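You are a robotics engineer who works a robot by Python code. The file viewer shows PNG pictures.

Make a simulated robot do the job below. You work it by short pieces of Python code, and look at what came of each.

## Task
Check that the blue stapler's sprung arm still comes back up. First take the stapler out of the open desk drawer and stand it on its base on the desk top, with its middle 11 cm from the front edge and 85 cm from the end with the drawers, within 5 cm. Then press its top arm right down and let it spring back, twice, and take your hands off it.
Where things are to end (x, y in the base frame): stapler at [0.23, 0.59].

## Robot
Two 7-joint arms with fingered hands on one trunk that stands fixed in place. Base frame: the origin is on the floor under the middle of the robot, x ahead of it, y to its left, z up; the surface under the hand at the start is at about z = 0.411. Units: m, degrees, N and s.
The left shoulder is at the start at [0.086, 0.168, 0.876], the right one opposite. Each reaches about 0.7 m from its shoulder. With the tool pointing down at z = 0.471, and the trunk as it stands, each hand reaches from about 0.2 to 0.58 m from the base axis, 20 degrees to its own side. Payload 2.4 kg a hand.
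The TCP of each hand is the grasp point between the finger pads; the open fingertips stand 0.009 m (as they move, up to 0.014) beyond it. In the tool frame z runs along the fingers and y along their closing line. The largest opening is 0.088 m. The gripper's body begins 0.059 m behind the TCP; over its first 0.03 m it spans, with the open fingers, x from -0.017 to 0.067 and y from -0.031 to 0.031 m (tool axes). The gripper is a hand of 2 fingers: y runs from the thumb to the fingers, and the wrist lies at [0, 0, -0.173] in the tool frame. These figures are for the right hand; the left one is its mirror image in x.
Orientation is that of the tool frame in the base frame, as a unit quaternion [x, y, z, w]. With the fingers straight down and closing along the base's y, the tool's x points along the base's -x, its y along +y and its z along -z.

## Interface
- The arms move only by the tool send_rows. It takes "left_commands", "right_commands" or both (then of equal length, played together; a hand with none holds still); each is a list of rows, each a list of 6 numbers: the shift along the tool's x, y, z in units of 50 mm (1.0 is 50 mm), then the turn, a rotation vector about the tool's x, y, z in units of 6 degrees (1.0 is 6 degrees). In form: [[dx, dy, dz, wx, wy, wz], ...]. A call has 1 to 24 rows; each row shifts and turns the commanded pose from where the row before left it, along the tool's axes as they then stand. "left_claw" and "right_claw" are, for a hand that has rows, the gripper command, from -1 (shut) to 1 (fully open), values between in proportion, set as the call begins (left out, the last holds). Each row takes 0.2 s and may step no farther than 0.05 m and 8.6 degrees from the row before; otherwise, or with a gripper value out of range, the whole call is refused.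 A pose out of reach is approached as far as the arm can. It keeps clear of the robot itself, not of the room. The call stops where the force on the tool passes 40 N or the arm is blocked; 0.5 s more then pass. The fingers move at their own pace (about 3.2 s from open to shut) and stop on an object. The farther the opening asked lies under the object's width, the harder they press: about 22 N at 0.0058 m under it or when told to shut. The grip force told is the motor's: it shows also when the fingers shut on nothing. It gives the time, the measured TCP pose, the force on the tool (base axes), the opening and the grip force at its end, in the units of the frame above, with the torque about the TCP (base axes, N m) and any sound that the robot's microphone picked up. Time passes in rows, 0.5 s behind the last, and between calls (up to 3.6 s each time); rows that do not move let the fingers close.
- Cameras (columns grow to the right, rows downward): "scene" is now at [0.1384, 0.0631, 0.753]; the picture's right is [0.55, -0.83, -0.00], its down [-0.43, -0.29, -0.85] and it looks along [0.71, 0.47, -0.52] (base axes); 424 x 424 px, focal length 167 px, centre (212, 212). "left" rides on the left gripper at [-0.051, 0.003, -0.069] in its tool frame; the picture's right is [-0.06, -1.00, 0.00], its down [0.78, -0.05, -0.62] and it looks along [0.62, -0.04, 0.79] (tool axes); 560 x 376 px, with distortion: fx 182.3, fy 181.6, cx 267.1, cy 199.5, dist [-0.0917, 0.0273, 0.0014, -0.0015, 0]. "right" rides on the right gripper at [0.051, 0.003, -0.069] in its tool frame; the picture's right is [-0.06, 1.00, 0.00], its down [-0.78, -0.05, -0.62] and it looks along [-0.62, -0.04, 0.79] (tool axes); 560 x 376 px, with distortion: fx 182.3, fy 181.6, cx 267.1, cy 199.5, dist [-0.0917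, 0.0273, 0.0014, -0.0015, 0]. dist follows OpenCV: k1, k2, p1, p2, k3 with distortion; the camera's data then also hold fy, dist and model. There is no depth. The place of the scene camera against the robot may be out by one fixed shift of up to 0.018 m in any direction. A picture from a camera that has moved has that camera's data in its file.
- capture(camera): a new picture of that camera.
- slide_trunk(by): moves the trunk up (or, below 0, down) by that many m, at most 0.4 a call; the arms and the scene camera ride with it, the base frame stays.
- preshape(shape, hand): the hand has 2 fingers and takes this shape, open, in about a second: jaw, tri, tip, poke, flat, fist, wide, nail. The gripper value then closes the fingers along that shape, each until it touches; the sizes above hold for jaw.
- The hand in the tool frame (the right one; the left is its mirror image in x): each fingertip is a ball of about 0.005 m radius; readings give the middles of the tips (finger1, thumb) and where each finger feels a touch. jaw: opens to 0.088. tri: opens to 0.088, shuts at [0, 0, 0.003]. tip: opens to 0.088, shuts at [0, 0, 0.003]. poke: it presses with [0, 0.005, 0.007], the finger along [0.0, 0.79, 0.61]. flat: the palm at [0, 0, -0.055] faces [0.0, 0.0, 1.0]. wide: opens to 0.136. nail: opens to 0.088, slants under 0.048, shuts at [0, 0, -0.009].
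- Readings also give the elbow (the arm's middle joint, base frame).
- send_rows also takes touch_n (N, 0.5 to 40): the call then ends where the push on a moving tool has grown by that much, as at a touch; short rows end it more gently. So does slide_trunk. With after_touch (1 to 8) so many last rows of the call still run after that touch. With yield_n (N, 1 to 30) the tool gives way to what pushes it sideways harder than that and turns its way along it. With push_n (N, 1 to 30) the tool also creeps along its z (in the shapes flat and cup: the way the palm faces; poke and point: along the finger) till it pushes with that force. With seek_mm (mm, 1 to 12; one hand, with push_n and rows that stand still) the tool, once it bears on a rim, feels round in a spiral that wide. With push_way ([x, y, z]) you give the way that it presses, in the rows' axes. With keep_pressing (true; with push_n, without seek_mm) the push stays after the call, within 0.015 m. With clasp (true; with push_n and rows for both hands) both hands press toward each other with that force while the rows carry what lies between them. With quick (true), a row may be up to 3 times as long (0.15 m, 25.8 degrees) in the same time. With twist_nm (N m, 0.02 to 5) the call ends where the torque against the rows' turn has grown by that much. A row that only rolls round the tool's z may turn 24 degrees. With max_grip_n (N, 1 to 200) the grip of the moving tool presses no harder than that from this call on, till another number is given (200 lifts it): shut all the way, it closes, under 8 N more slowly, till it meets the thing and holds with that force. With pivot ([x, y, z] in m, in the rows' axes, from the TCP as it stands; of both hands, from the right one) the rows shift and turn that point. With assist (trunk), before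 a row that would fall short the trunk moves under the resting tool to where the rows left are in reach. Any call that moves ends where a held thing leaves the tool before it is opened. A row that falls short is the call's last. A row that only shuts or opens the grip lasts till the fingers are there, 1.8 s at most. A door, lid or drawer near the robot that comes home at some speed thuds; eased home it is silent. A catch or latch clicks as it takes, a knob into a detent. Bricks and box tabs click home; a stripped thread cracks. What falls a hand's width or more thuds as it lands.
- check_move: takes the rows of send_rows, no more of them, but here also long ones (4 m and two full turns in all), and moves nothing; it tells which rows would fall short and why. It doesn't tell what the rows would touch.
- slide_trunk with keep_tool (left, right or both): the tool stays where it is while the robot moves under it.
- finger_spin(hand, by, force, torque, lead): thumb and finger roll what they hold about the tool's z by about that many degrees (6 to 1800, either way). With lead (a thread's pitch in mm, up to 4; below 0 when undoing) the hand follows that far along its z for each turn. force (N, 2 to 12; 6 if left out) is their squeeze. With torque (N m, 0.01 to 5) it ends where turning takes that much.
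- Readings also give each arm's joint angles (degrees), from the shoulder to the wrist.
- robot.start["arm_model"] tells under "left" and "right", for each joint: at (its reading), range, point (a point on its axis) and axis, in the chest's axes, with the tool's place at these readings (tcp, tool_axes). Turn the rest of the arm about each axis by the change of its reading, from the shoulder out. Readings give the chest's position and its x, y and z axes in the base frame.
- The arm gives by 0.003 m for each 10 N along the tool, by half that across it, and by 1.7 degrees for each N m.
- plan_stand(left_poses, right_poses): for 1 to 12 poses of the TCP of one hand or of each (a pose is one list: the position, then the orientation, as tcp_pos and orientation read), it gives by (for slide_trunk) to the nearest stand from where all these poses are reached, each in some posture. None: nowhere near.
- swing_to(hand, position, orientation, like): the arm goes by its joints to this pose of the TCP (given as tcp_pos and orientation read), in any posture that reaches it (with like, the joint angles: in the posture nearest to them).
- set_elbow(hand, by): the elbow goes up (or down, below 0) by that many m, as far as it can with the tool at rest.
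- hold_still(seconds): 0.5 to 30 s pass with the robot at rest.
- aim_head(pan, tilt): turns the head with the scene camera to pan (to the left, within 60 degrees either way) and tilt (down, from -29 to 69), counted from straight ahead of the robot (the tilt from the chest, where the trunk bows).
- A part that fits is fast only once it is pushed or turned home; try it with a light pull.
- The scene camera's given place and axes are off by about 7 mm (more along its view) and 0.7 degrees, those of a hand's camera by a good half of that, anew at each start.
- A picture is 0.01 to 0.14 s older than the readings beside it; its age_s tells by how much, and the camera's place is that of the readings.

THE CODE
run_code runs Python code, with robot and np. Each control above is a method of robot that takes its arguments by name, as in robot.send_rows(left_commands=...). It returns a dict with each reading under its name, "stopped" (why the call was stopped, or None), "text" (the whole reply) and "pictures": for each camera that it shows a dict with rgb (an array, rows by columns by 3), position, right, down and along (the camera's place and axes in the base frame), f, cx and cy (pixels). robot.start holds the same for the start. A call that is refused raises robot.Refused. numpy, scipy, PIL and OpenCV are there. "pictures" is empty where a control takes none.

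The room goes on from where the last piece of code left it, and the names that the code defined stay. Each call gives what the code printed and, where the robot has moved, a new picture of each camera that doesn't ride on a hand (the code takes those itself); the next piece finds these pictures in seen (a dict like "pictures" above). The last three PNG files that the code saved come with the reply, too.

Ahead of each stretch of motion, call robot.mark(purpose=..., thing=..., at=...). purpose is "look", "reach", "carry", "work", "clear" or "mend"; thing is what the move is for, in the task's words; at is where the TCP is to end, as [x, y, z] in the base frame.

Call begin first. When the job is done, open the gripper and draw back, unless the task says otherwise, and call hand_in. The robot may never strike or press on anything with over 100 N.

Request:
begin()

```text
The code runs in /workdir/runs/start0.
t: 0.0
left_tcp_pos: [0.3786, 0.2995, 0.9673]
left_orientation: [0.0, 1.0, -0.001, 0.001]
left_wrist_force: [-0.4, 0.1, -0.2]
left_moment: [0.02, 0.0, 0.04]
left_finger_gap: 0.088
left_grip_force: 0.2
left_shape: jaw
left_fingertips: [[-0.0003, 0.0489, 0.0032], [0.0, -0.0503, 0.0033]]
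left_joint angles: [170.1, 56.7, -122.4, 87.4, 121.9, -115.4, 118.0]
left_elbow: [0.1712, 0.3826, 1.0219]
right_tcp_pos: [0.3563, -0.0417, 0.9716]
right_orientation: [0.0, 1.0, -0.001, 0.0]
right_wrist_force: [-0.2, 0.0, 0.2]
right_moment: [0.03, -0.01, -0.03]
right_finger_gap: 0.0883
right_grip_force: 0.0
right_shape: jaw
right_fingertips: [[-0.0002, 0.0486, 0.0037], [0.0, -0.0492, 0.0041]]
right_joint angles: [139.5, 24.2, -74.1, 92.5, 125.7, -115.1, -9.0]
right_elbow: [0.2978, -0.2552, 1.0278]
trunk travel left (down, up): [-0.11, 0.74]
chest position: [0.0707, 0.0007, 0.8803]
chest axes: [[0.963, -0.0003, -0.2696], [0.0, 1.0, -0.001], [0.2696, 0.0009, 0.963]]
head pan, tilt: [33.7, 31.2]
at 0 s; pictures: scene
```

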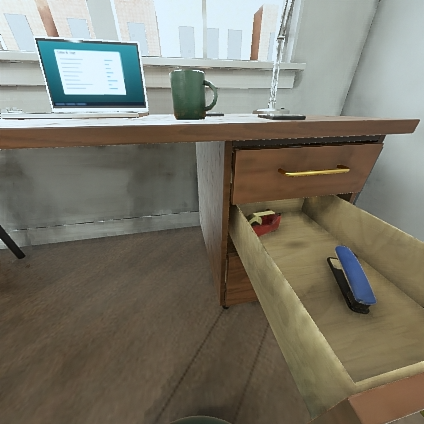

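```python
import numpy as np, cv2
from PIL import Image
print(robot.start.keys())
print(robot.start['arm_model'])
P={}
for c in ['scene','left','right']:
    r=robot.capture(camera=c)
    p=r['pictures'][c]; P[c]=p
    print(c,{k:v for k,v in p.items() if k!='rgb'})
    s=3 if c=='scene' else 2
    Image.fromarray(p['rgb']).resize((p['rgb'].shape[1]*s,p['rgb'].shape[0]*s),Image.LANCZOS).save(f'{c}0.png')
print(r['text'])
```

```text
dict_keys(['stopped', 'text', 't', 'left_tcp_pos', 'left_orientation', 'left_wrist_force', 'left_moment', 'left_finger_gap', 'left_grip_force', 'left_shape', 'left_fingertips', 'left_joint angles', 'left_elbow', 'right_tcp_pos', 'right_orientation', 'right_wrist_force', 'right_moment', 'right_finger_gap', 'right_grip_force', 'right_shape', 'right_fingertips', 'right_joint angles', 'right_elbow', 'trunk travel left (down, up)', 'chest position', 'chest axes', 'head pan, tilt', 'pictures', 'arm_model'])
{'left': {'at': [170.12, 56.69, -122.37, 87.35, 121.87, -115.42, 118.04], 'range': [[-66.0, 170.0], [-23.0, 147.0], [-147.0, 147.0], [2.0, 144.0], [-164.0, 164.0], [-115.0, 115.0], [-172.0, 172.0]], 'point': [[0.0163, 0.1029, -0.0002], [0.0163, 0.167, -0.0001], [0.0238, 0.2347, 0.0439], [0.0589, 0.3801, 0.1631], [0.1125, 0.3696, 0.2276], [0.2227, 0.2974, 0.3345], [0.2377, 0.2975, 0.2816]], 'axis': [[0.0003, -1.0, -0.001], [-0.9859, -0.0004, 0.1675], [-0.0918, -0.8353, -0.5422], [0.7577, 0.2947, -0.5823], [-0.6497, 0.4252, -0.6302], [-0.4525, -0.8824, -0.1288], [-0.2729, -0.0005, 0.9621]], 'slides': [False, False, False, False, False, False, False], 'tcp': [0.27, 0.2975, 0.168], 'tool_axes': [[-0.9621, 0.0005, -0.2729], [0.0003, 1.0, 0.0006], [0.2729, 0.0005, -0.9621]]}, 'right': {'at': [139.53, 24.19, -74.13, 92.54, 125.69, -115.12, -8.96], 'range':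 [[-66.0, 170.0], [-23.0, 147.0], [-147.0, 147.0], [2.0, 144.0], [-164.0, 164.0], [-115.0, 115.0], [-172.0, 172.0]], 'point': [[0.0164, -0.1046, -0.0004], [0.0164, -0.1687, -0.0004], [0.0642, -0.202, 0.056], [0.177, -0.2555, 0.2009], [0.1948, -0.1943, 0.2563], [0.1981, -0.0425, 0.3322], [0.2131, -0.0425, 0.2792]], 'axis': [[0.0003, -1.0, -0.001], [0.7634, 0.0008, -0.6459], [0.5893, -0.4103, 0.696], [-0.8066, -0.2502, 0.5355], [0.0194, 0.8943, 0.4471], [0.9504, -0.1554, 0.2695], [0.2729, 0.0004, -0.962]], 'slides': [False, False, False, False, False, False, False], 'tcp': [0.2453, -0.0425, 0.1656], 'tool_axes': [[-0.962, -0.0004, -0.2729], [-0.0005, 1.0, 0.0003], [0.2729, 0.0004, -0.962]]}}
scene {'position': array([0.1384, 0.0631, 0.753 ]), 'right': array([ 0.5548, -0.832 , -0.0015]), 'down': array([-0.4341, -0.2879, -0.8536]), 'along': array([ 0.7098,  0.4742, -0.5209]), 'f': 167.1, 'cx': 212.0, 'cy': 212.0, 'age_s': 0.049}
left {'position': array([0.4301, 0.304 , 1.0361]), 'right': array([ 6.040e-02, -9.982e-01,  9.000e-04]), 'down': array([-0.7842, -0.0469,  0.6188]), 'along': array([-0.6176, -0.0381, -0.7856]), 'f': 182.3, 'cx': 267.1, 'cy': 199.5, 'fy': 181.6, 'dist': array([-0.0917,  0.0273,  0.0014, -0.0015,  0.    ]), 'model': 'radial', 'age_s': 0.046}
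right {'position': array([ 0.3048, -0.0377,  1.0396]), 'right': array([ 0.0621,  0.9981, -0.0027]), 'down': array([ 0.784 , -0.047 ,  0.6189]), 'along': array([ 0.6176, -0.0406, -0.7854]), 'f': 182.3, 'cx': 267.1, 'cy': 199.5, 'fy': 181.6, 'dist': array([-0.0917,  0.0273,  0.0014, -0.0015,  0.    ]), 'model': 'radial', 'age_s': 0.049}
taken
at 0 s; pictures: scene0.png, left0.png, right0.png
```

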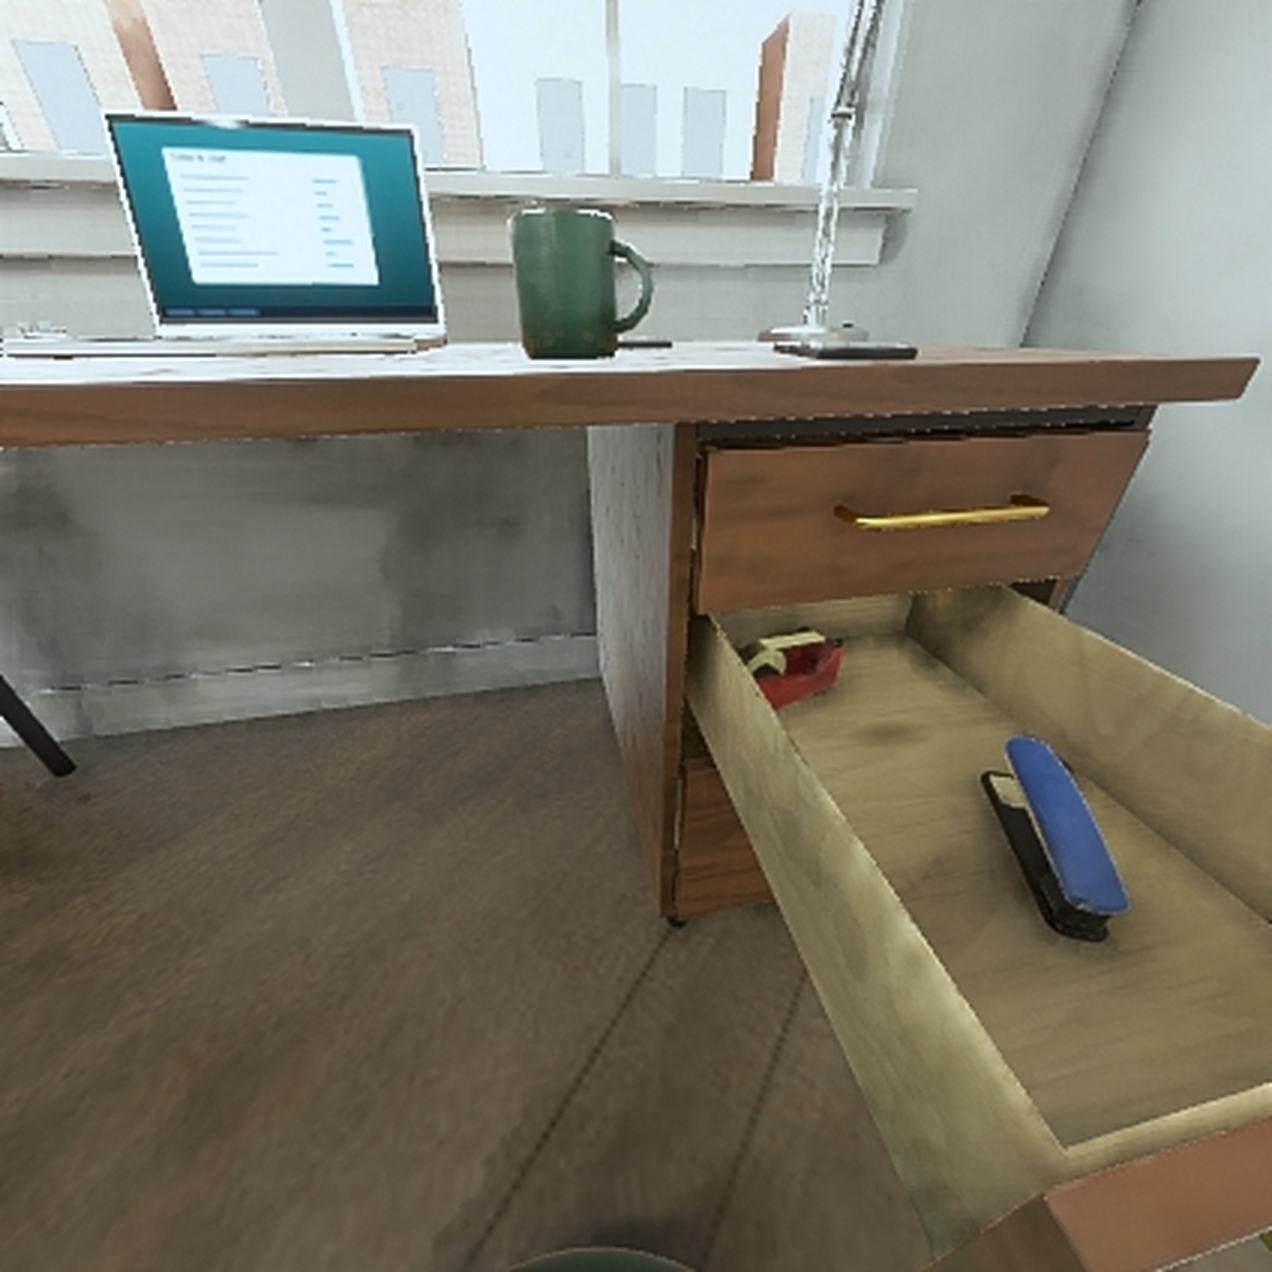

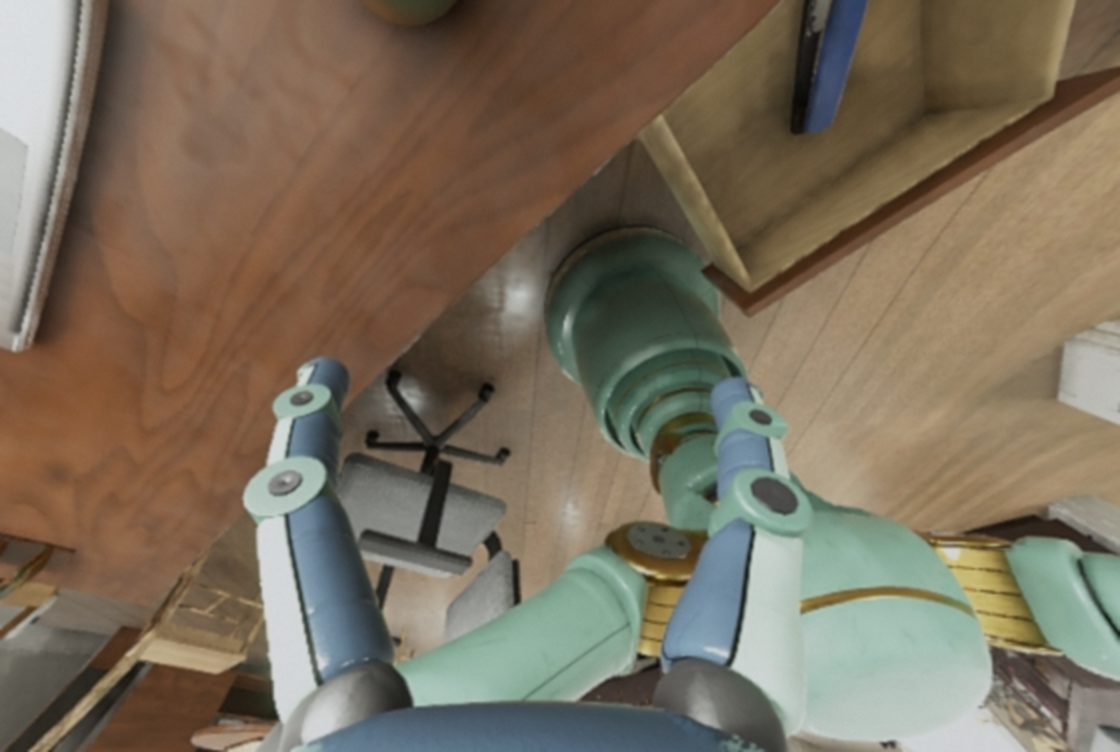

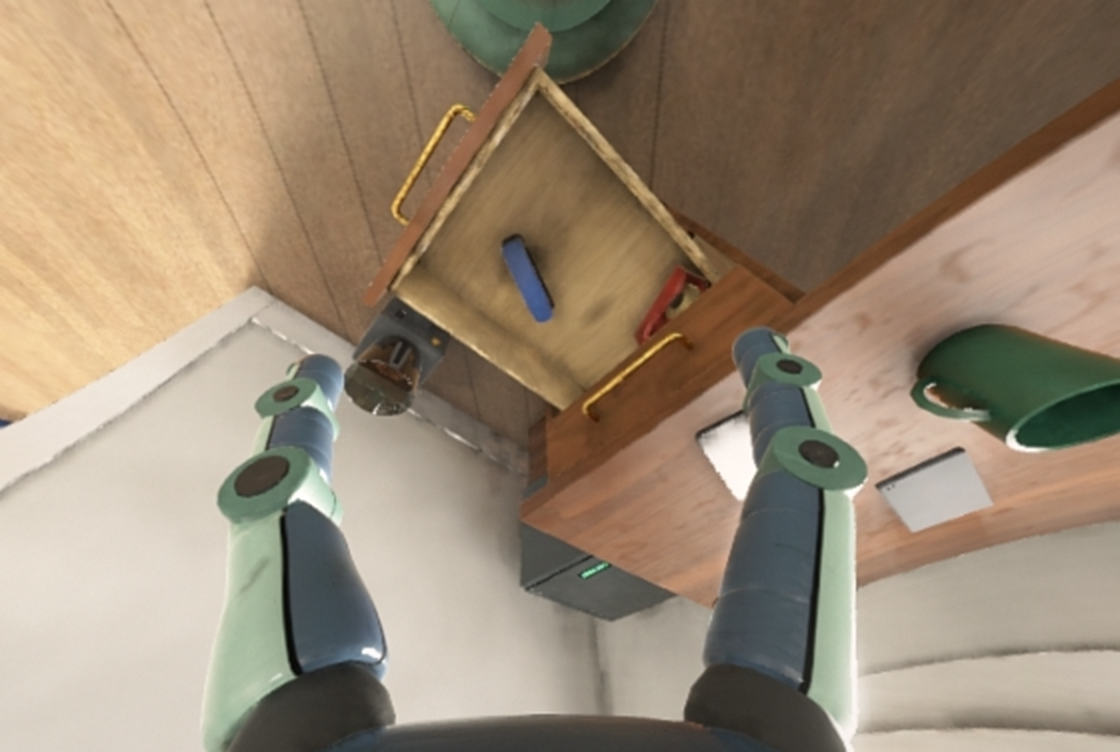

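```python
from scipy.spatial.transform import Rotation as Rot
def ray(p,u,v):
    if 'dist' in p:
        K=np.array([[p['f'],0,p['cx']],[0,p['fy'],p['cy']],[0,0,1]])
        xy=cv2.undistortPointsIter(np.array([[[u,v]]],float),K,np.array(p['dist']),None,None,(cv2.TERM_CRITERIA_COUNT|cv2.TERM_CRITERIA_EPS,100,1e-9))[0,0]
    else:
        xy=np.array([(u-p['cx'])/p['f'],(v-p['cy'])/p['f']])
    d=np.array(p['along'])+xy[0]*np.array(p['right'])+xy[1]*np.array(p['down'])
    return np.array(p['position']),d/np.linalg.norm(d)
def onz(p,u,v,z):
    o,d=ray(p,u,v); return o+d*(z-o[2])/d[2]
def proj(p,X):
    X=np.atleast_2d(np.array(X,float))-p['position']
    c=np.stack([X@p['right'],X@p['down'],X@p['along']],1)
    if 'dist' in p:
        K=np.array([[p['f'],0,p['cx']],[0,p['fy'],p['cy']],[0,0,1]])
        return cv2.projectPoints(c,np.zeros(3),np.zeros(3),K,np.array(p['dist']))[0][:,0]
    return np.stack([p['cx']+p['f']*c[:,0]/c[:,2],p['cy']+p['f']*c[:,1]/c[:,2]],1)
def tri(obs):
    A=np.zeros((3,3));b=np.zeros(3)
    for p,u,v in obs:
        o,d=ray(p,u,v);M=np.eye(3)-np.outer(d,d);A+=M;b+=M@o
    X=np.linalg.solve(A,b)
    return X,[np.round(proj(p,X)[0]-[u,v],1) for p,u,v in obs]
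def crop(p,x0,y0,x1,y1,s,name,pts=None,step=10):
    im=cv2.resize(p['rgb'][y0:y1,x0:x1],None,fx=s,fy=s,interpolation=cv2.INTER_CUBIC).copy()
    for x in range((x0//step+1)*step,x1,step):
        X=int((x-x0+.5)*s);cv2.line(im,(X,0),(X,8),(255,255,0),1);cv2.putText(im,str(x),(X-12,20),0,.38,(255,255,0),1)
    for y in range((y0//step+1)*step,y1,step):
        Y=int((y-y0+.5)*s);cv2.line(im,(0,Y),(8,Y),(255,255,0),1);cv2.putText(im,str(y),(10,Y+4),0,.38,(255,255,0),1)
    if pts is not None:
        for u,v in pts: cv2.circle(im,(int((u-x0+.5)*s),int((v-y0+.5)*s)),2,(255,0,255),-1)
    Image.fromarray(im).save(name)
crop(P['scene'],310,230,400,325,10,'a.png')
crop(P['right'],230,100,300,175,12,'b.png')
crop(P['left'],375,0,455,80,11,'c.png')
```

```text
at 0 s; pictures: a.png, b.png, c.png
```

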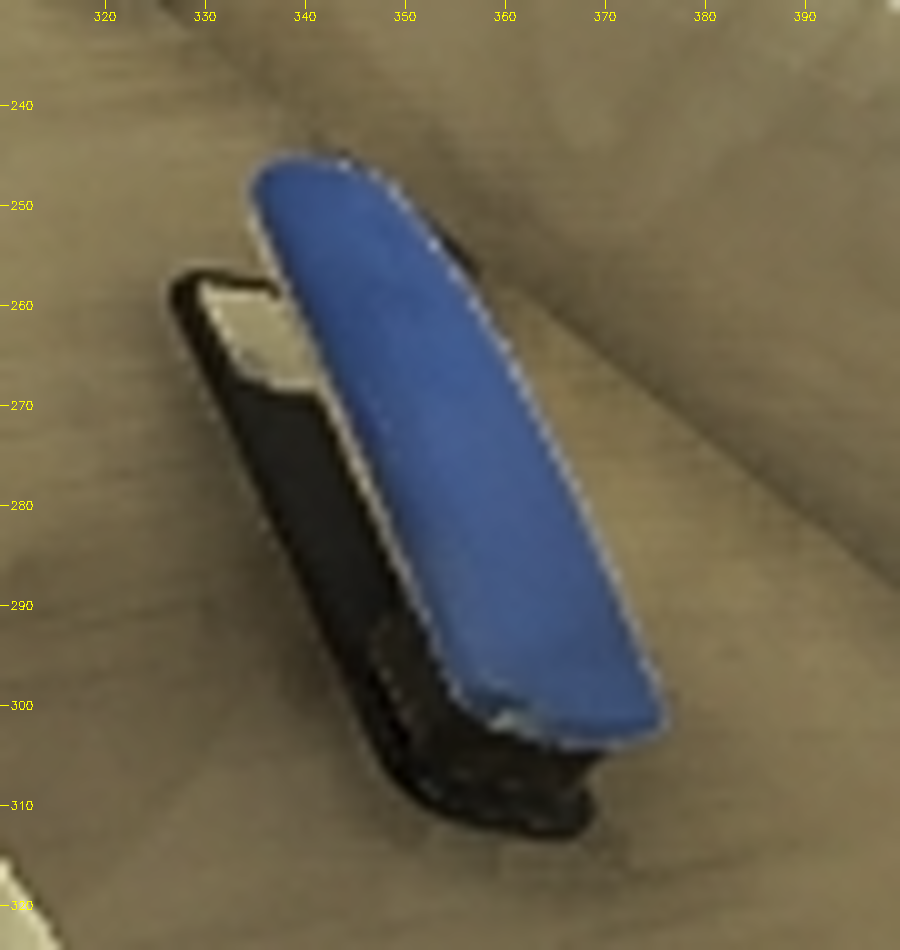

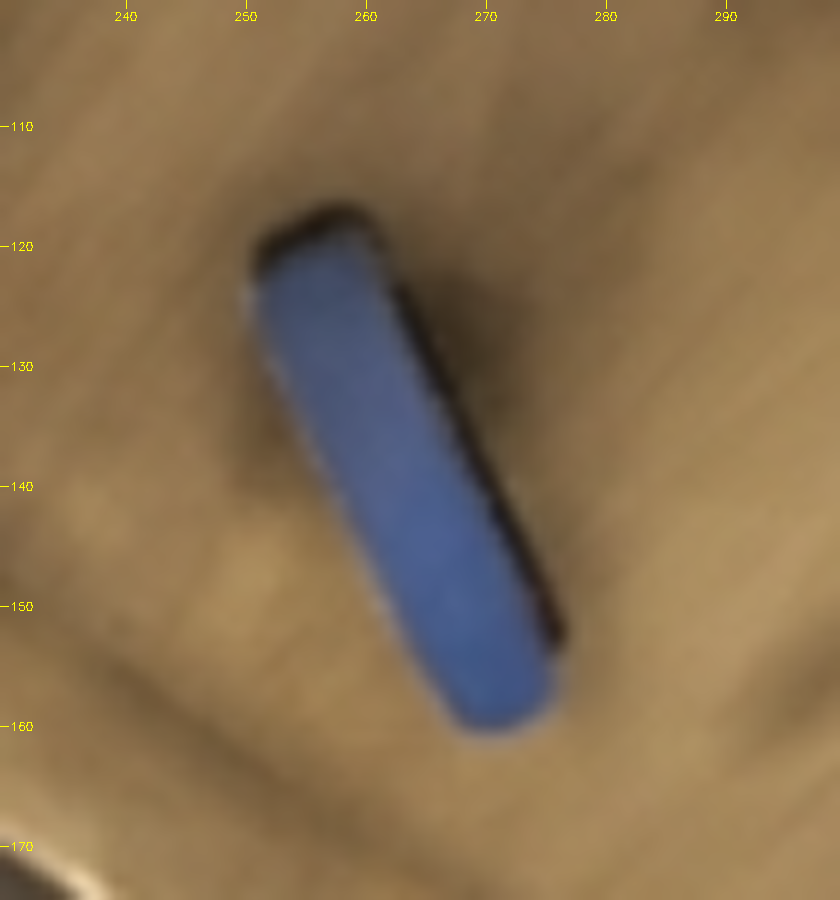

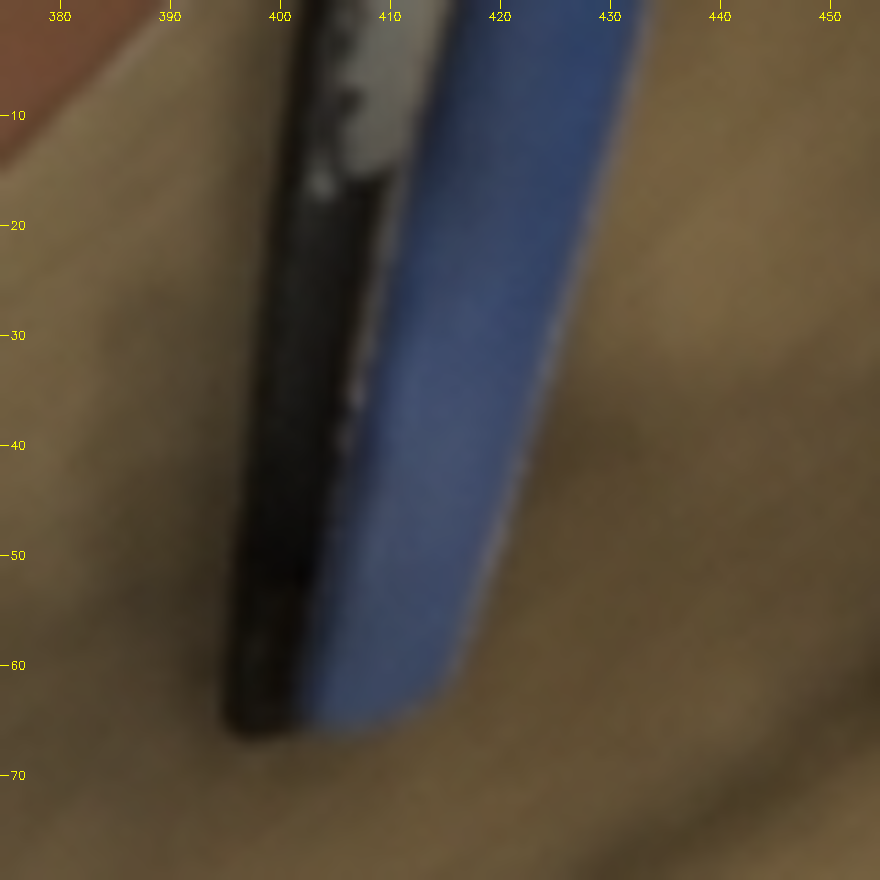

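```python
np.set_printoptions(precision=4,suppress=True,linewidth=150)
S,L,R=P['scene'],P['left'],P['right']
print('blue rear', tri([(S,366,302.5),(R,255,120.5),(L,409,65.5)]))
print('blue nose', tri([(S,340,246),(R,271.5,160)]))
print('base rear-left corner', tri([(S,350,309),(R,259.5,116.5),(L,395.5,66)]))
print('base front-left corner', tri([(S,326.5,258.5),(R,277,153)]))
print('drawer front-left top corner', tri([(S,355,385),(R,269.5,37),(L,375,143.5)]))
for nm,p,u,v in [('S rl',S,350,309.5),('S rr',S,369,313),('S fl',S,326,259),('R rl',R,259.5,116),('R rr',R,250,120),('R fl',R,277,153),('L rl',L,395,66.5)]:
    print(nm,onz(p,u,v,0.411))
print('desk corner',tri([(S,419.5,119.5),(R,260,258)]))
print('handle l',tri([(S,286,174),(R,339,168)]))
print('handle r',tri([(S,348,170),(R,292.5,203.5)]))
crop(S,150,50,424,220,4,'a.png',step=20)
crop(R,160,0,560,330,3,'b.png',step=20)
```

```text
blue rear (array([ 0.4578, -0.0865,  0.4364]), [array([3.5, 0.5]), array([0.2, 0.6]), array([-2.2,  0.7])])
blue nose (array([ 0.5934, -0.0376,  0.4491]), [array([1.8, 1. ]), array([1.1, 0.3])])
base rear-left corner (array([ 0.4551, -0.0722,  0.4014]), [array([2.4, 1. ]), array([0.5, 0.7]), array([-1.2,  0.6])])
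base front-left corner (array([ 0.5883, -0.0193,  0.4002]), [array([0.3, 0.2]), array([0.2, 0.1])])
drawer front-left top corner (array([ 0.258 , -0.0282,  0.5225]), [array([4.5, 3.9]), array([1. , 1.4]), array([-0.6,  0.3])])
S rl [ 0.445  -0.0646  0.411 ]
S rr [ 0.4575 -0.0955  0.411 ]
S fl [ 0.572  -0.0152  0.411 ]
R rl [ 0.449  -0.0731  0.411 ]
R rr [ 0.4597 -0.1056  0.411 ]
R fl [ 0.5833 -0.0203  0.411 ]
L rl [ 0.4551 -0.0684  0.411 ]
desk corner (array([ 0.7593, -0.0878,  0.7341]), [array([-0.3, -0.1]), array([-0.2, -0. ])])
handle l (array([0.5345, 0.129 , 0.6305]), [array([-0.7, -0.4]), array([-0.7, -0.1])])
handle r (array([0.6449, 0.0125, 0.6308]), [array([-0.7, -0.3]), array([-0.5, -0.1])])
at 0 s; pictures: a.png, b.png
```

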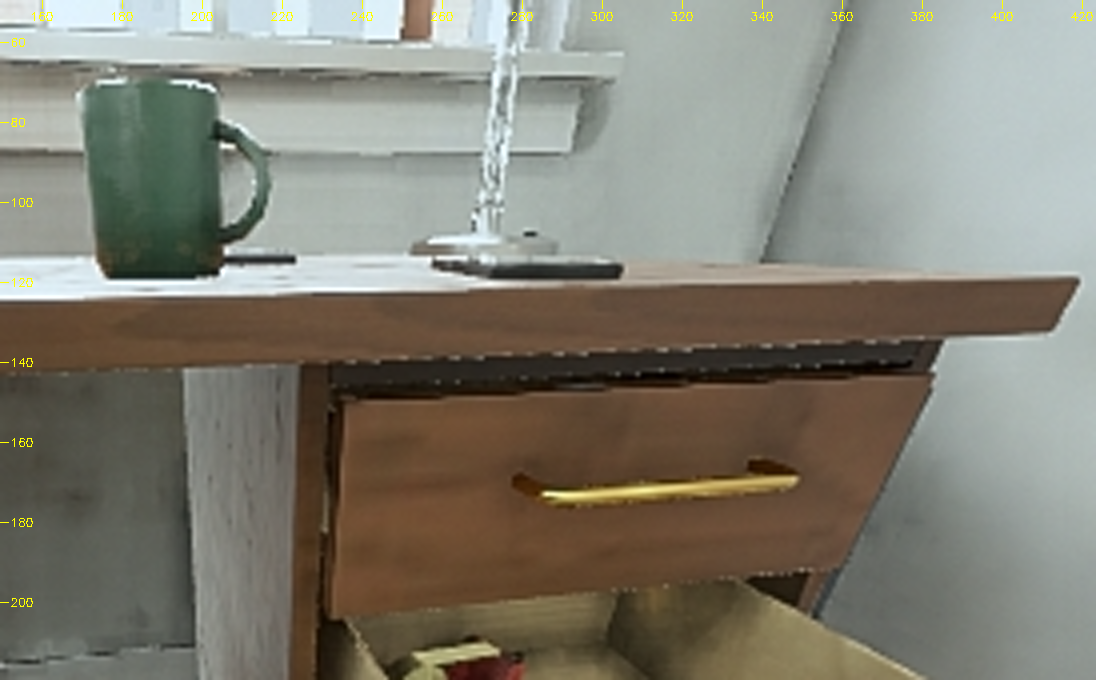

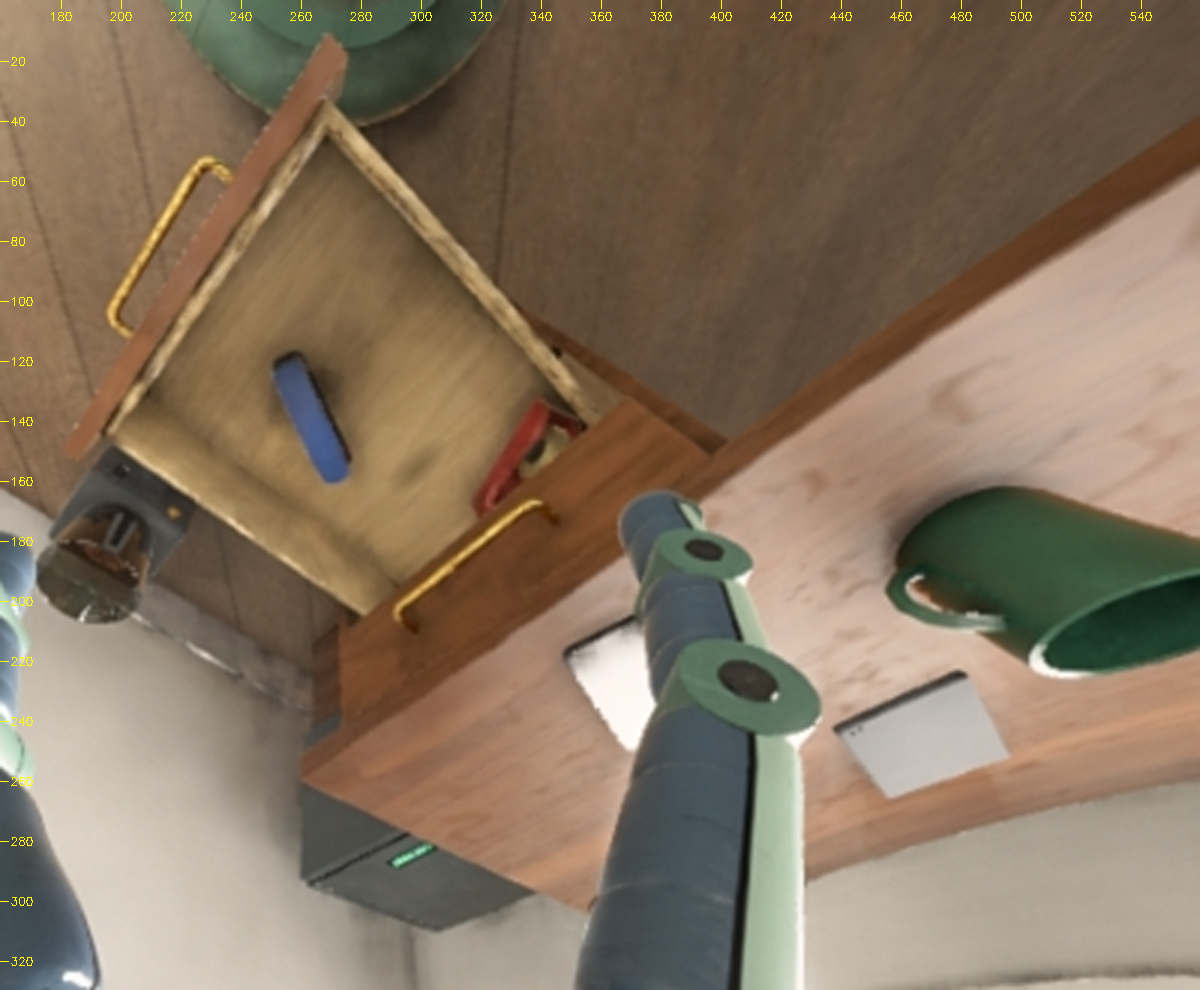

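```python
def ortho(p,z,x0,x1,y0,y1,res,name=None,grid=0.1,marks=()):
    xs=np.arange(x1,x0,-res);ys=np.arange(y1,y0,-res)
    X,Y=np.meshgrid(xs,ys,indexing='ij')
    pts=np.stack([X.ravel(),Y.ravel(),np.full(X.size,z)],1)
    c=(pts-p['position'])@np.stack([p['right'],p['down'],p['along']],1)
    x=c[:,0]/c[:,2];y=c[:,1]/c[:,2];r2=x*x+y*y
    if 'dist' in p:
        k1,k2,p1,p2,k3=p['dist'];g=1+k1*r2+k2*r2*r2
        u=p['cx']+p['f']*(x*g+2*p1*x*y+p2*(r2+2*x*x));v=p['cy']+p['fy']*(y*g+p1*(r2+2*y*y)+2*p2*x*y)
    else: u=p['cx']+p['f']*x;v=p['cy']+p['f']*y
    u[c[:,2]<=0.01]=-100
    im=cv2.remap(p['rgb'],np.clip(u,-100,2000).reshape(X.shape).astype('f4'),np.clip(v,-100,2000).reshape(X.shape).astype('f4'),cv2.INTER_CUBIC)
    for gx in np.arange(np.ceil(x0/grid)*grid,x1,grid):
        r=int(round((x1-gx)/res));im[r:r+1,::3]=(255,255,0);cv2.putText(im,f'{gx:.2f}',(2,r-2),0,.4,(255,255,0),1)
    for gy in np.arange(np.ceil(y0/grid)*grid,y1,grid):
        cc=int(round((y1-gy)/res));im[::3,cc:cc+1]=(255,255,0);cv2.putText(im,f'{gy:.2f}',(cc+2,12),0,.4,(255,255,0),1)
    for m in marks: cv2.circle(im,(int((y1-m[1])/res),int((x1-m[0])/res)),4,(255,0,255),-1)
    if name: Image.fromarray(im).save(name)
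    return im
ortho(L,0.732,-0.2,0.9,-0.2,1.1,0.0013,'a.png',marks=[(0.23,0.59)])
ortho(R,0.732,-0.2,1.1,-0.3,1.0,0.0013,'b.png',marks=[(0.23,0.59)])
def Rdown(yaw,tilt=0,tdir=0):
    # yaw about base z; tilt: fingers lean toward base heading tdir
    R0=Rot.from_euler('z',yaw,degrees=True)*Rot.from_quat([0,1,0,0])
    a=np.radians(tdir); ax=np.array([np.sin(a),-np.cos(a),0])
    return Rot.from_rotvec(ax*np.radians(tilt))*R0
for yaw in (21,-159):
  for tilt in (0,15,30):
    q=Rdown(yaw,tilt,21)
    r=robot.plan_stand(left_poses=[[0.515,-0.065,0.43]+list(q.as_quat())])
    print(yaw,tilt,q.apply([0,0,1]),r['text'])
for yaw in (21,70,130):
    q=Rdown(yaw)
    r=robot.plan_stand(left_poses=[[0.23,0.59,0.75]+list(q.as_quat()),[0.23,0.59,0.85]+list(q.as_quat())])
    print(yaw,r['text'])
```

```text
21 0 [ 0.  0. -1.] by: -0.1
21 15 [ 0.2416  0.0928 -0.9659] by: -0.1
21 30 [ 0.4668  0.1792 -0.866 ] by: -0.1
-159 0 [ 0.  0. -1.] by: -0.1
-159 15 [ 0.2416  0.0928 -0.9659] by: -0.1
-159 30 [ 0.4668  0.1792 -0.866 ] by: -0.1
21 by: 0.0
70 by: 0.0
130 by: 0.0
at 0 s; pictures: scene, a.png, b.png
```

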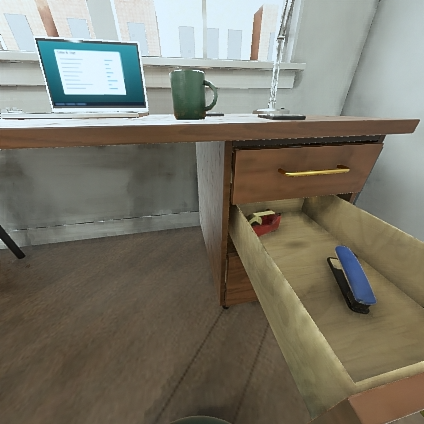

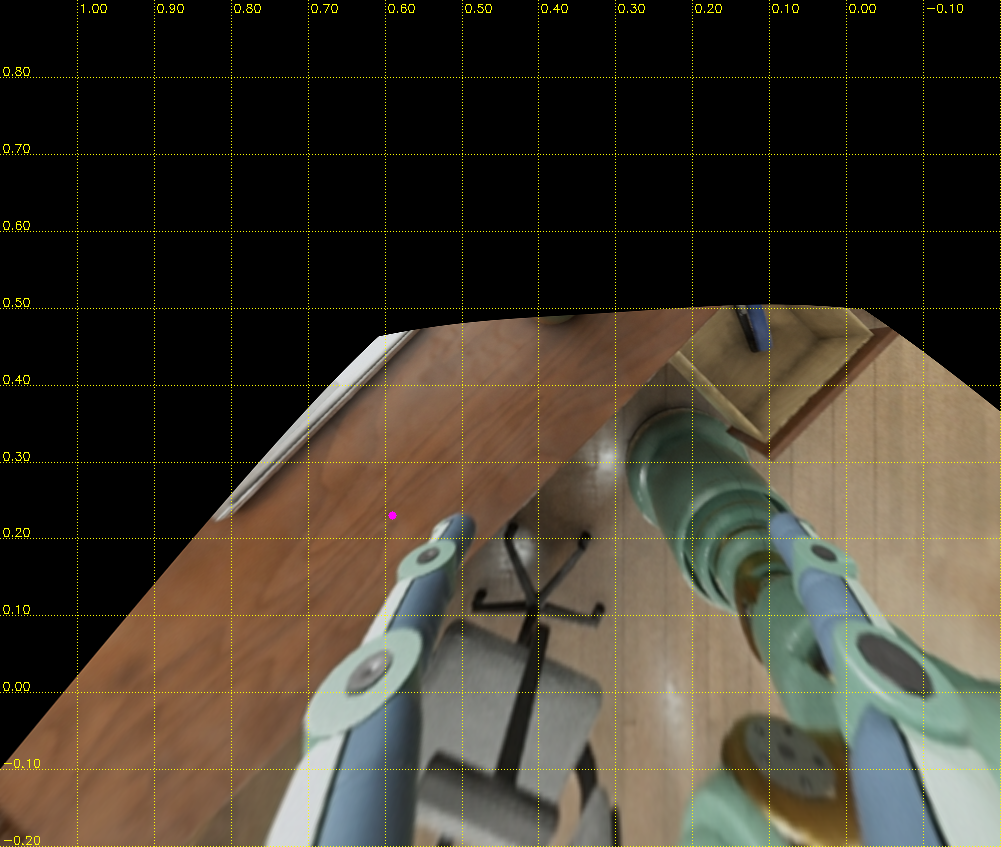

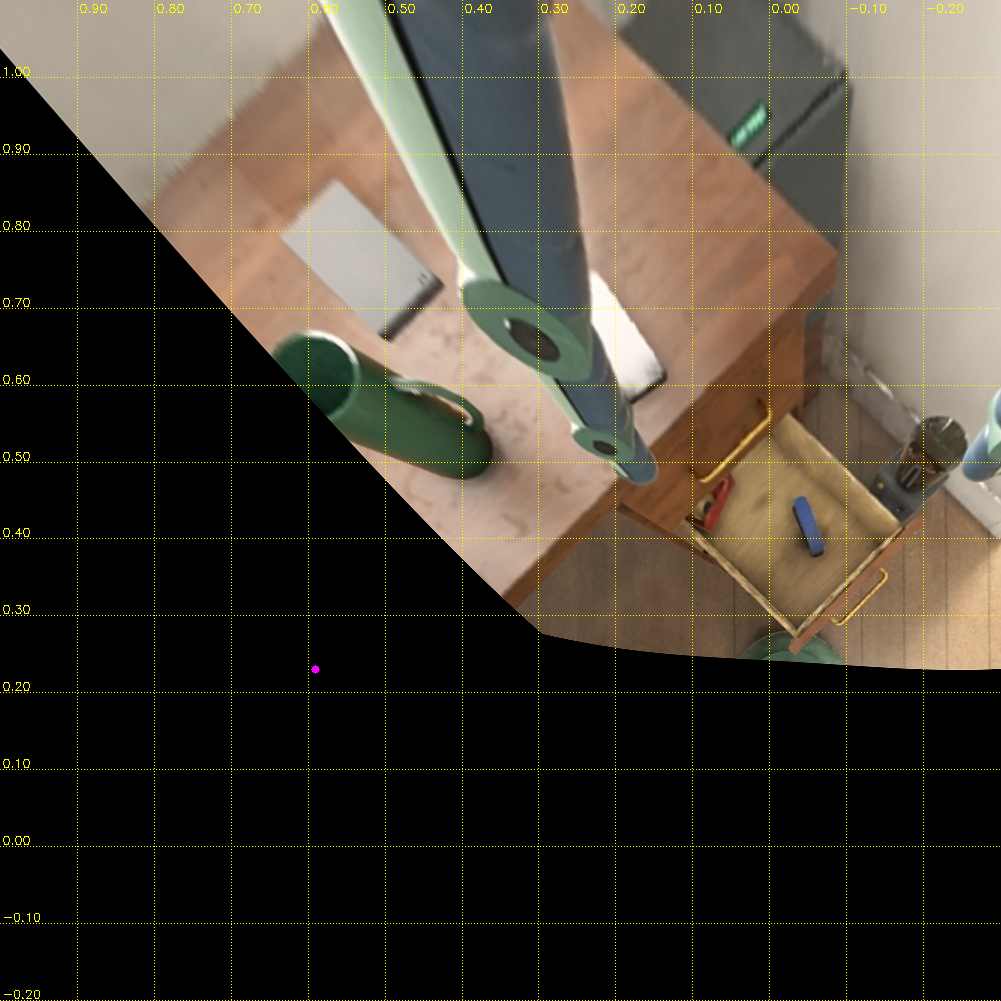

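```python
from scipy.optimize import least_squares
AM=robot.start['arm_model']
st=robot.start
def fk(hand,q,cp,ca):
    m=AM[hand];Rm=np.eye(3);t=np.zeros(3);pts=[]
    for i in range(7):
        p=np.array(m['point'][i]);a=np.array(m['axis'][i]);a=a/np.linalg.norm(a)
        pts.append(Rm@p+t)
        Ri=Rot.from_rotvec(a*np.radians(q[i]-m['at'][i])).as_matrix()
        t=Rm@(p-Ri@p)+t;Rm=Rm@Ri
    C=np.array(ca).T
    tcp=C@(Rm@np.array(m['tcp'])+t)+cp
    Rt=C@Rm@np.array(m['tool_axes']).T
    return tcp,Rt,np.array([C@p+cp for p in pts])
cp0=np.array(st['chest position']);ca0=np.array(st['chest axes'])
for h in ('left','right'):
    print(fk(h,st[h+'_joint angles'],cp0,ca0))
# shoulder's place at lower trunk from reach boundary
def reach(p,yaw=21):
    r=robot.plan_stand(left_poses=[list(p)+list(Rdown(yaw).as_quat())]); return r.get('by')
for x,y in [(0.52,-0.06),(0.56,-0.06),(0.6,-0.06),(0.64,-0.06),(0.68,-0.06),(0.44,-0.06),(0.48,-0.06)]:
    print(x,y,[reach((x,y,z)) for z in (0.3,0.35,0.42,0.5,0.6)])
```

```text
(array([0.376 , 0.2982, 0.9687]), array([[-1.0001,  0.0017,  0.0025],
       [ 0.0018,  1.    , -0.0006],
       [-0.0025, -0.0006, -1.0001]]), array([[0.0863, 0.1036, 0.8756],
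       [0.0864, 0.1677, 0.8756],
       [0.1055, 0.2354, 0.9159],
       [0.1714, 0.381 , 1.021 ],
       [0.2405, 0.3705, 1.0686],
       [0.3755, 0.2982, 1.1418],
       [0.3756, 0.2983, 1.0868]]))
(array([ 0.3517, -0.0417,  0.9737]), array([[-1.    , -0.0008,  0.0029],
       [-0.0007,  1.    ,  0.0008],
       [-0.0029,  0.0007, -1.    ]]), array([[ 0.0864, -0.1039,  0.8756],
       [ 0.0864, -0.168 ,  0.8757],
       [ 0.1476, -0.2013,  0.9171],
       [ 0.2954, -0.2547,  1.0262],
       [ 0.3275, -0.1935,  1.0747],
       [ 0.3512, -0.0417,  1.1469],
       [ 0.3514, -0.0417,  1.0918]]))
0.52 -0.06 [None, None, None, -0.1, -0.1]
0.56 -0.06 [None, None, None, None, None]
0.6 -0.06 [None, None, None, None, None]
0.64 -0.06 [None, None, None, None, None]
0.68 -0.06 [None, None, None, None, None]
0.44 -0.06 [None, -0.1, -0.1, -0.1, -0.1]
0.48 -0.06 [None, None, -0.1, -0.1, -0.1]
at 0 s; pictures: scene
```

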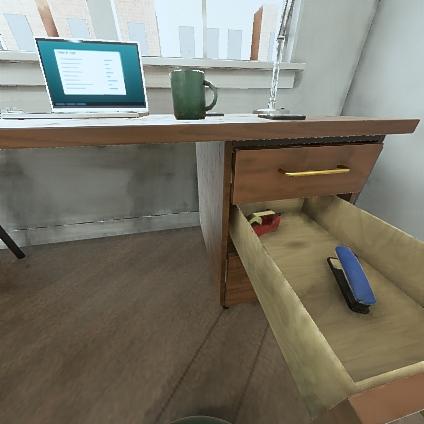

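```python
def bis(p0,p1,n=7):
    p0=np.array(p0,float);p1=np.array(p1,float)
    for i in range(n):
        m=(p0+p1)/2
        if reach(m) is not None: p0=m
        else: p1=m
    return (p0+p1)/2
B=[bis((0.44,-0.06,0.42),(0.6,-0.06,0.42)),bis((0.44,0.17,0.42),(0.66,0.17,0.42)),bis((0.35,0.17,0.25),(0.6,0.17,0.25)),bis((0.1,0.5,0.42),(0.1,0.72,0.42)),bis((0.44,0.17,0.55),(0.66,0.17,0.55)),bis((0.2,0.35,0.3),(0.2,0.35,0.05))]
B=np.array(B);print(B)
W=B+[0,0,0.173]
s=least_squares(lambda v:np.linalg.norm(W-[v[0],0.168,v[1]],axis=1)-v[2],[0.1,0.78,0.52]);print(s.x,s.fun)
```

```text
[[ 0.5156 -0.06    0.42  ]
 [ 0.5749  0.17    0.42  ]
 [ 0.4643  0.17    0.25  ]
 [ 0.1     0.6298  0.42  ]
 [ 0.6059  0.17    0.55  ]
 [ 0.2     0.35    0.1467]]
[0.113  0.7723 0.4956] [ 0.0006 -0.0001 -0.0002 -0.     -0.0003 -0.    ]
at 0 s; pictures: scene
```

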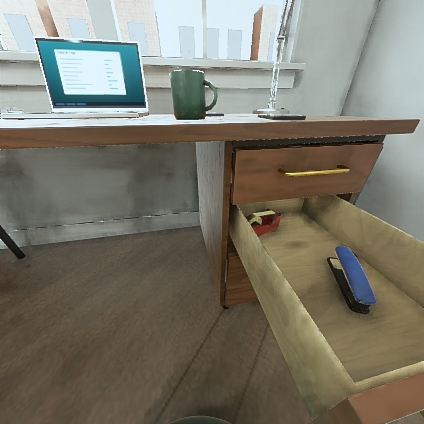

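```python
from scipy.spatial.transform import Slerp
from scipy.interpolate import CubicSpline
def chest_for(dz):
    pit=np.radians(max(0,15.6-dz*51)); 
    ca=Rot.from_euler('y',pit).as_matrix().T
    sh=np.array([0.32*np.sin(pit),0,0.8756+dz*1.03])
    return sh-ca[0]*0.0163,ca
def ik(hand,p,Rm,q0,cp,ca,w=0.02):
    rg=np.array(AM[hand]['range'])
    q0=np.clip(q0,rg[:,0]+.01,rg[:,1]-.01)
    def f(q):
        t,Rt,_=fk(hand,q,cp,ca)
        return np.r_[(t-p)*10,Rot.from_matrix(Rt@Rm.T).as_rotvec()*2,w*np.radians(q-q0)]
    s=least_squares(f,q0,bounds=(rg[:,0],rg[:,1]))
    return s.x,np.linalg.norm(s.fun[:6])
def path(wps,R0,R1,n,ease=True):
    wps=np.array(wps,float);d=np.r_[0,np.cumsum(np.linalg.norm(np.diff(wps,axis=0),axis=1))];d/=d[-1]
    cs=CubicSpline(d,wps,bc_type='natural') if len(wps)>2 else (lambda s:wps[0]+s*(wps[1]-wps[0]))
    sl=Slerp([0,1],Rot.concatenate([R0,R1]))
    u=np.arange(1,n+1)/n
    if ease: u=0.5*u+0.5*(0.5-0.5*np.cos(np.pi*u))
    u=np.clip(u,0,1)
    return [(cs(s),sl(s)) for s in u]
def rows_from(p0,R0,poses):
    rows=[];p=np.array(p0,float);Rr=R0
    for p1,R1 in poses:
        rows.append([float(v) for v in np.r_[Rr.inv().apply(p1-p)/0.05,np.degrees((Rr.inv()*R1).as_rotvec())/6]])
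        p=p1;Rr=R1
    return rows
def segd(a,b,c,d):
    s=np.linspace(0,1,15)[:,None];A=a+s*(b-a);C=c+s*(d-c)
    return np.linalg.norm(A[:,None]-C[None],axis=2).min()
cp,ca=chest_for(-0.1)
q=np.array(st['left_joint angles'])
p0=np.array([0.379,0.2995,0.867])
for p,Rr in path([p0,(0.41,0.13,0.80),(0.465,0.0,0.66),(0.493,-0.072,0.55),(0.515,-0.065,0.435)],Rdown(0),Rdown(21,10,21),16,False):
    q,e=ik('left',p,Rr.as_matrix(),q,cp,ca)
    t,_,pts=fk('left',q,cp,ca)
    rh=(np.array([0.356,-0.04,0.86]),np.array([0.356,-0.04,1.05]))
    print(p.round(3),q.round(0),round(e,3),'elbow',pts[3].round(3),'n',round((pts[3][0]+pts[3][1])*.707,3),'dR',round(min(segd(pts[3],pts[5],*rh),segd(t,pts[5],*rh)),3))
```

```text
[0.384 0.26  0.856] [ 170.   59. -112.   98.  124. -115.  132.] 0.018 elbow [0.203 0.386 0.906] n 0.417 dR 0.301
[0.39  0.222 0.844] [ 168.   55. -112.  102.  126. -109.  139.] 0.0 elbow [0.215 0.374 0.916] n 0.416 dR 0.263
[0.397 0.185 0.83 ] [ 166.   51. -111.  105.  127. -103.  146.] 0.0 elbow [0.229 0.36  0.925] n 0.416 dR 0.227
[0.404 0.151 0.813] [ 164.   46. -112.  107.  127.  -97.  152.] 0.0 elbow [0.245 0.342 0.933] n 0.415 dR 0.193
[0.413 0.12  0.792] [ 161.   40. -112.  107.  126.  -92.  157.] 0.0 elbow [0.262 0.323 0.938] n 0.414 dR 0.165
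[0.424 0.092 0.768] [ 158.   35. -113.  107.  124.  -86.  161.] 0.0 elbow [0.281 0.302 0.938] n 0.412 dR 0.141
[0.435 0.066 0.741] [ 154.   30. -114.  106.  121.  -81.  166.] 0.0 elbow [0.3   0.28  0.934] n 0.41 dR 0.122
[0.447 0.041 0.711] [ 150.   25. -115.  105.  119.  -76.  169.] 0.0 elbow [0.318 0.257 0.927] n 0.406 dR 0.109
[0.458 0.017 0.681] [ 148.   18. -119.  101.  118.  -70.  172.] 0.0 elbow [0.331 0.226 0.923] n 0.394 dR 0.1
[ 0.468 -0.009  0.649] [ 149.    8. -127.   97.  122.  -61.  172.] 0.0 elbow [0.336 0.183 0.926] n 0.368 dR 0.098
[ 0.477 -0.035  0.618] [ 147.   -1. -133.   91.  127.  -54.  172.] 0.0 elbow [0.341 0.142 0.918] n 0.341 dR 0.091
[ 0.485 -0.057  0.586] [ 144.   -9. -138.   85.  131.  -49.  172.] 0.0 elbow [0.345 0.106 0.9  ] n 0.319 dR 0.084
[ 0.493 -0.072  0.552] [ 139.  -15. -143.   79.  133.  -46.  172.] 0.0 elbow [0.349 0.079 0.875] n 0.303 dR 0.082
[ 0.5   -0.076  0.515] [ 132.  -19. -147.   73.  134.  -44.  172.] 0.018 elbow [0.355 0.066 0.845] n 0.297 dR 0.092
[ 0.508 -0.072  0.475] [ 123.  -18. -147.   65.  128.  -45.  172.] 0.075 elbow [0.365 0.069 0.804] n 0.307 dR 0.12
[ 0.515 -0.065  0.435] [ 113.  -17. -147.   56.  123.  -46.  172.] 0.093 elbow [0.368 0.072 0.762] n 0.311 dR 0.149
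at 0 s; pictures: none, as the robot has not moved
```

```python
q=np.array(st['left_joint angles'])
for p,Rr in path([p0,(0.41,0.13,0.80),(0.465,0.0,0.66),(0.493,-0.072,0.55)],Rdown(0),Rdown(-159,10,21),12,False)+[(np.array((0.515,-0.065,0.435)),Rdown(-159,10,21))]:
    q,e=ik('left',p,Rr.as_matrix(),q,cp,ca)
    t,_,pts=fk('left',q,cp,ca)
    rh=(np.array([0.34,-0.2,0.86]),np.array([0.34,-0.2,1.05]))
    print(p.round(3),q.round(0),round(e,3),'elbow',pts[3].round(3),'n',round((pts[3][0]+pts[3][1])*.707,3),'dR',round(min(segd(pts[3],pts[5],*rh),segd(t,pts[5],*rh)),3))
qg=q.copy()
print('mug top',tri([(S,187,70),(R,535,208)]))
for u,v in [(128,145),(0,248),(265,240)]: print('wall foot',onz(R,u,v,0))
for u,v in [(268,11),(182,150),(359,138),(282,204),(197,144)]: print('drawer rim',onz(R,u,v,0.53))
```

```text
[0.385 0.257 0.855] [ 170.   58. -112.   98.  124. -115.  118.] 0.021 elbow [0.205 0.383 0.909] n 0.416 dR 0.456
[0.391 0.216 0.841] [ 166.   54. -110.  102.  126. -110.  112.] 0.0 elbow [0.223 0.369 0.918] n 0.418 dR 0.412
[0.398 0.177 0.825] [ 162.   48. -108.  104.  126. -106.  105.] 0.0 elbow [0.243 0.351 0.925] n 0.42 dR 0.371
[0.407 0.14  0.806] [ 158.   43. -106.  106.  124. -101.   98.] 0.0 elbow [0.265 0.33  0.928] n 0.421 dR 0.333
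[0.418 0.106 0.783] [ 153.   37. -104.  106.  121.  -97.   89.] 0.0 elbow [0.289 0.308 0.925] n 0.422 dR 0.299
[0.43  0.076 0.755] [ 148.   31. -104.  105.  117.  -93.   80.] 0.0 elbow [0.311 0.284 0.917] n 0.421 dR 0.271
[0.442 0.048 0.724] [ 143.   26. -104.  103.  113.  -89.   70.] 0.0 elbow [0.332 0.261 0.904] n 0.419 dR 0.247
[0.455 0.022 0.691] [ 138.   21. -105.  101.  108.  -86.   60.] 0.0 elbow [0.349 0.237 0.887] n 0.415 dR 0.226
[ 0.466 -0.003  0.656] [ 133.   15. -106.   97.  103.  -83.   49.] 0.0 elbow [0.363 0.213 0.868] n 0.408 dR 0.212
[ 0.476 -0.026  0.621] [ 128.   10. -108.   92.   98.  -79.   37.] 0.0 elbow [0.374 0.19  0.846] n 0.398 dR 0.206
[ 0.485 -0.049  0.586] [ 123.    5. -109.   87.   95.  -76.   24.] 0.0 elbow [0.38  0.166 0.823] n 0.386 dR 0.209
[ 0.493 -0.072  0.55 ] [ 118.   -0. -111.   80.   92.  -72.   11.] 0.0 elbow [0.382 0.141 0.798] n 0.37 dR 0.221
[ 0.515 -0.065  0.435] [ 102.   -5. -119.   61.   85.  -62.    3.] 0.0 elbow [0.375 0.117 0.721] n 0.348 dR 0.307
mug top (array([0.5114, 0.3803, 0.8305]), [array([-0.4, -0.4]), array([-1.6,  0.1])])
wall foot [ 0.643  -0.9158  0.    ]
wall foot [ 1.5691 -2.7649  0.    ]
wall foot [ 1.5783 -0.1383  0.    ]
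drawer rim [ 0.2141 -0.0309  0.53  ]
drawer rim [ 0.5009 -0.3064  0.53  ]
drawer rim [0.4949 0.2149 0.53  ]
drawer rim [ 0.7296 -0.0113  0.53  ]
drawer rim [ 0.4863 -0.2553  0.53  ]
at 0 s; pictures: none, as the robot has not moved
```

```python
robot.mark(purpose='reach',thing='blue stapler',at=[0.515,-0.065,0.435])
r=robot.slide_trunk(by=-0.1)
print(r['text'])
def cur(r,h='left'): return np.array(r[h+'_tcp_pos']),Rot.from_quat(r[h+'_orientation'])
pl,Rl=cur(r);pr,Rr_=cur(r,'right')
Rg=Rdown(-159,10,21)
posesL=path([pl,(0.41,0.13,0.81),(0.465,0.0,0.67),(0.494,-0.071,0.555)],Rl,Rg,24)
posesR=path([pr,(0.33,-0.22,pr[2])],Rr_,Rr_,14); posesR+= [posesR[-1]]*10
rowsL=rows_from(pl,Rl,posesL);rowsR=rows_from(pr,Rr_,posesR)
print(np.linalg.norm(np.array(rowsL)[:,:3],axis=1).max()*.05,np.linalg.norm(np.array(rowsL)[:,3:],axis=1).max()*6)
c=robot.check_move(left_commands=rowsL,right_commands=rowsR);print(c['text'])
c=robot.check_move(left_commands=rowsL);print(c['text'])
```

```text
t: 1.8
left_tcp_pos: [0.4148, 0.2988, 0.8324]
left_orientation: [0.001, 0.999, 0.0, -0.055]
left_wrist_force: [0.0, -0.7, -0.1]
left_moment: [-0.02, 0.01, 0.0]
left_finger_gap: 0.088
left_grip_force: 0.1
left_shape: jaw
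left_fingertips: [[-0.0003, 0.0489, 0.0032], [0.0, -0.0503, 0.0033]]
left_joint angles: [170.2, 56.8, -122.0, 87.6, 121.7, -115.5, 118.2]
left_elbow: [0.214, 0.3787, 0.9072]
right_tcp_pos: [0.355, -0.0405, 0.8721]
right_orientation: [-0.001, 1.0, -0.001, -0.002]
right_wrist_force: [0.2, -0.2, -0.8]
right_moment: [0.0, -0.05, 0.02]
right_finger_gap: 0.0883
right_grip_force: 0.0
right_shape: jaw
right_fingertips: [[-0.0002, 0.0486, 0.0037], [-0.0001, -0.0508, 0.0032]]
right_joint angles: [146.5, 24.8, -70.8, 97.2, 129.2, -115.4, -2.9]
right_elbow: [0.3175, -0.2572, 0.9258]
trunk travel left (down, up): [-0.01, 0.84]
chest position: [0.0975, 0.0016, 0.7806]
chest axes: [[0.9261, -0.0004, -0.3773], [0.0, 1.0, -0.001], [0.3773, 0.0009, 0.9261]]
head pan, tilt: [33.7, 31.2]
the left hand was carried 0.034 m aside
0.02807082286225007 8.49540713478916
right hand would fall short: row 12, 13, 14 (row 12: joint 1, 6 at its end (1 is at the shoulder); short by 0.01 m and 0.0 degrees; another posture of the arm reaches the last pose; with assist the robot looks for a place from which the rows are in reach)
left fingertips at the last pose, as now bent (base frame): [[0.511, -0.117, 0.552], [0.475, -0.025, 0.552]]
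right fingertips at the last pose, as now bent (base frame): [[0.329, -0.172, 0.869], [0.329, -0.271, 0.87]]
every row is in reach
left fingertips at the last pose, as now bent (base frame): [[0.511, -0.117, 0.552], [0.475, -0.025, 0.552]]
at 2 s; pictures: scene
```

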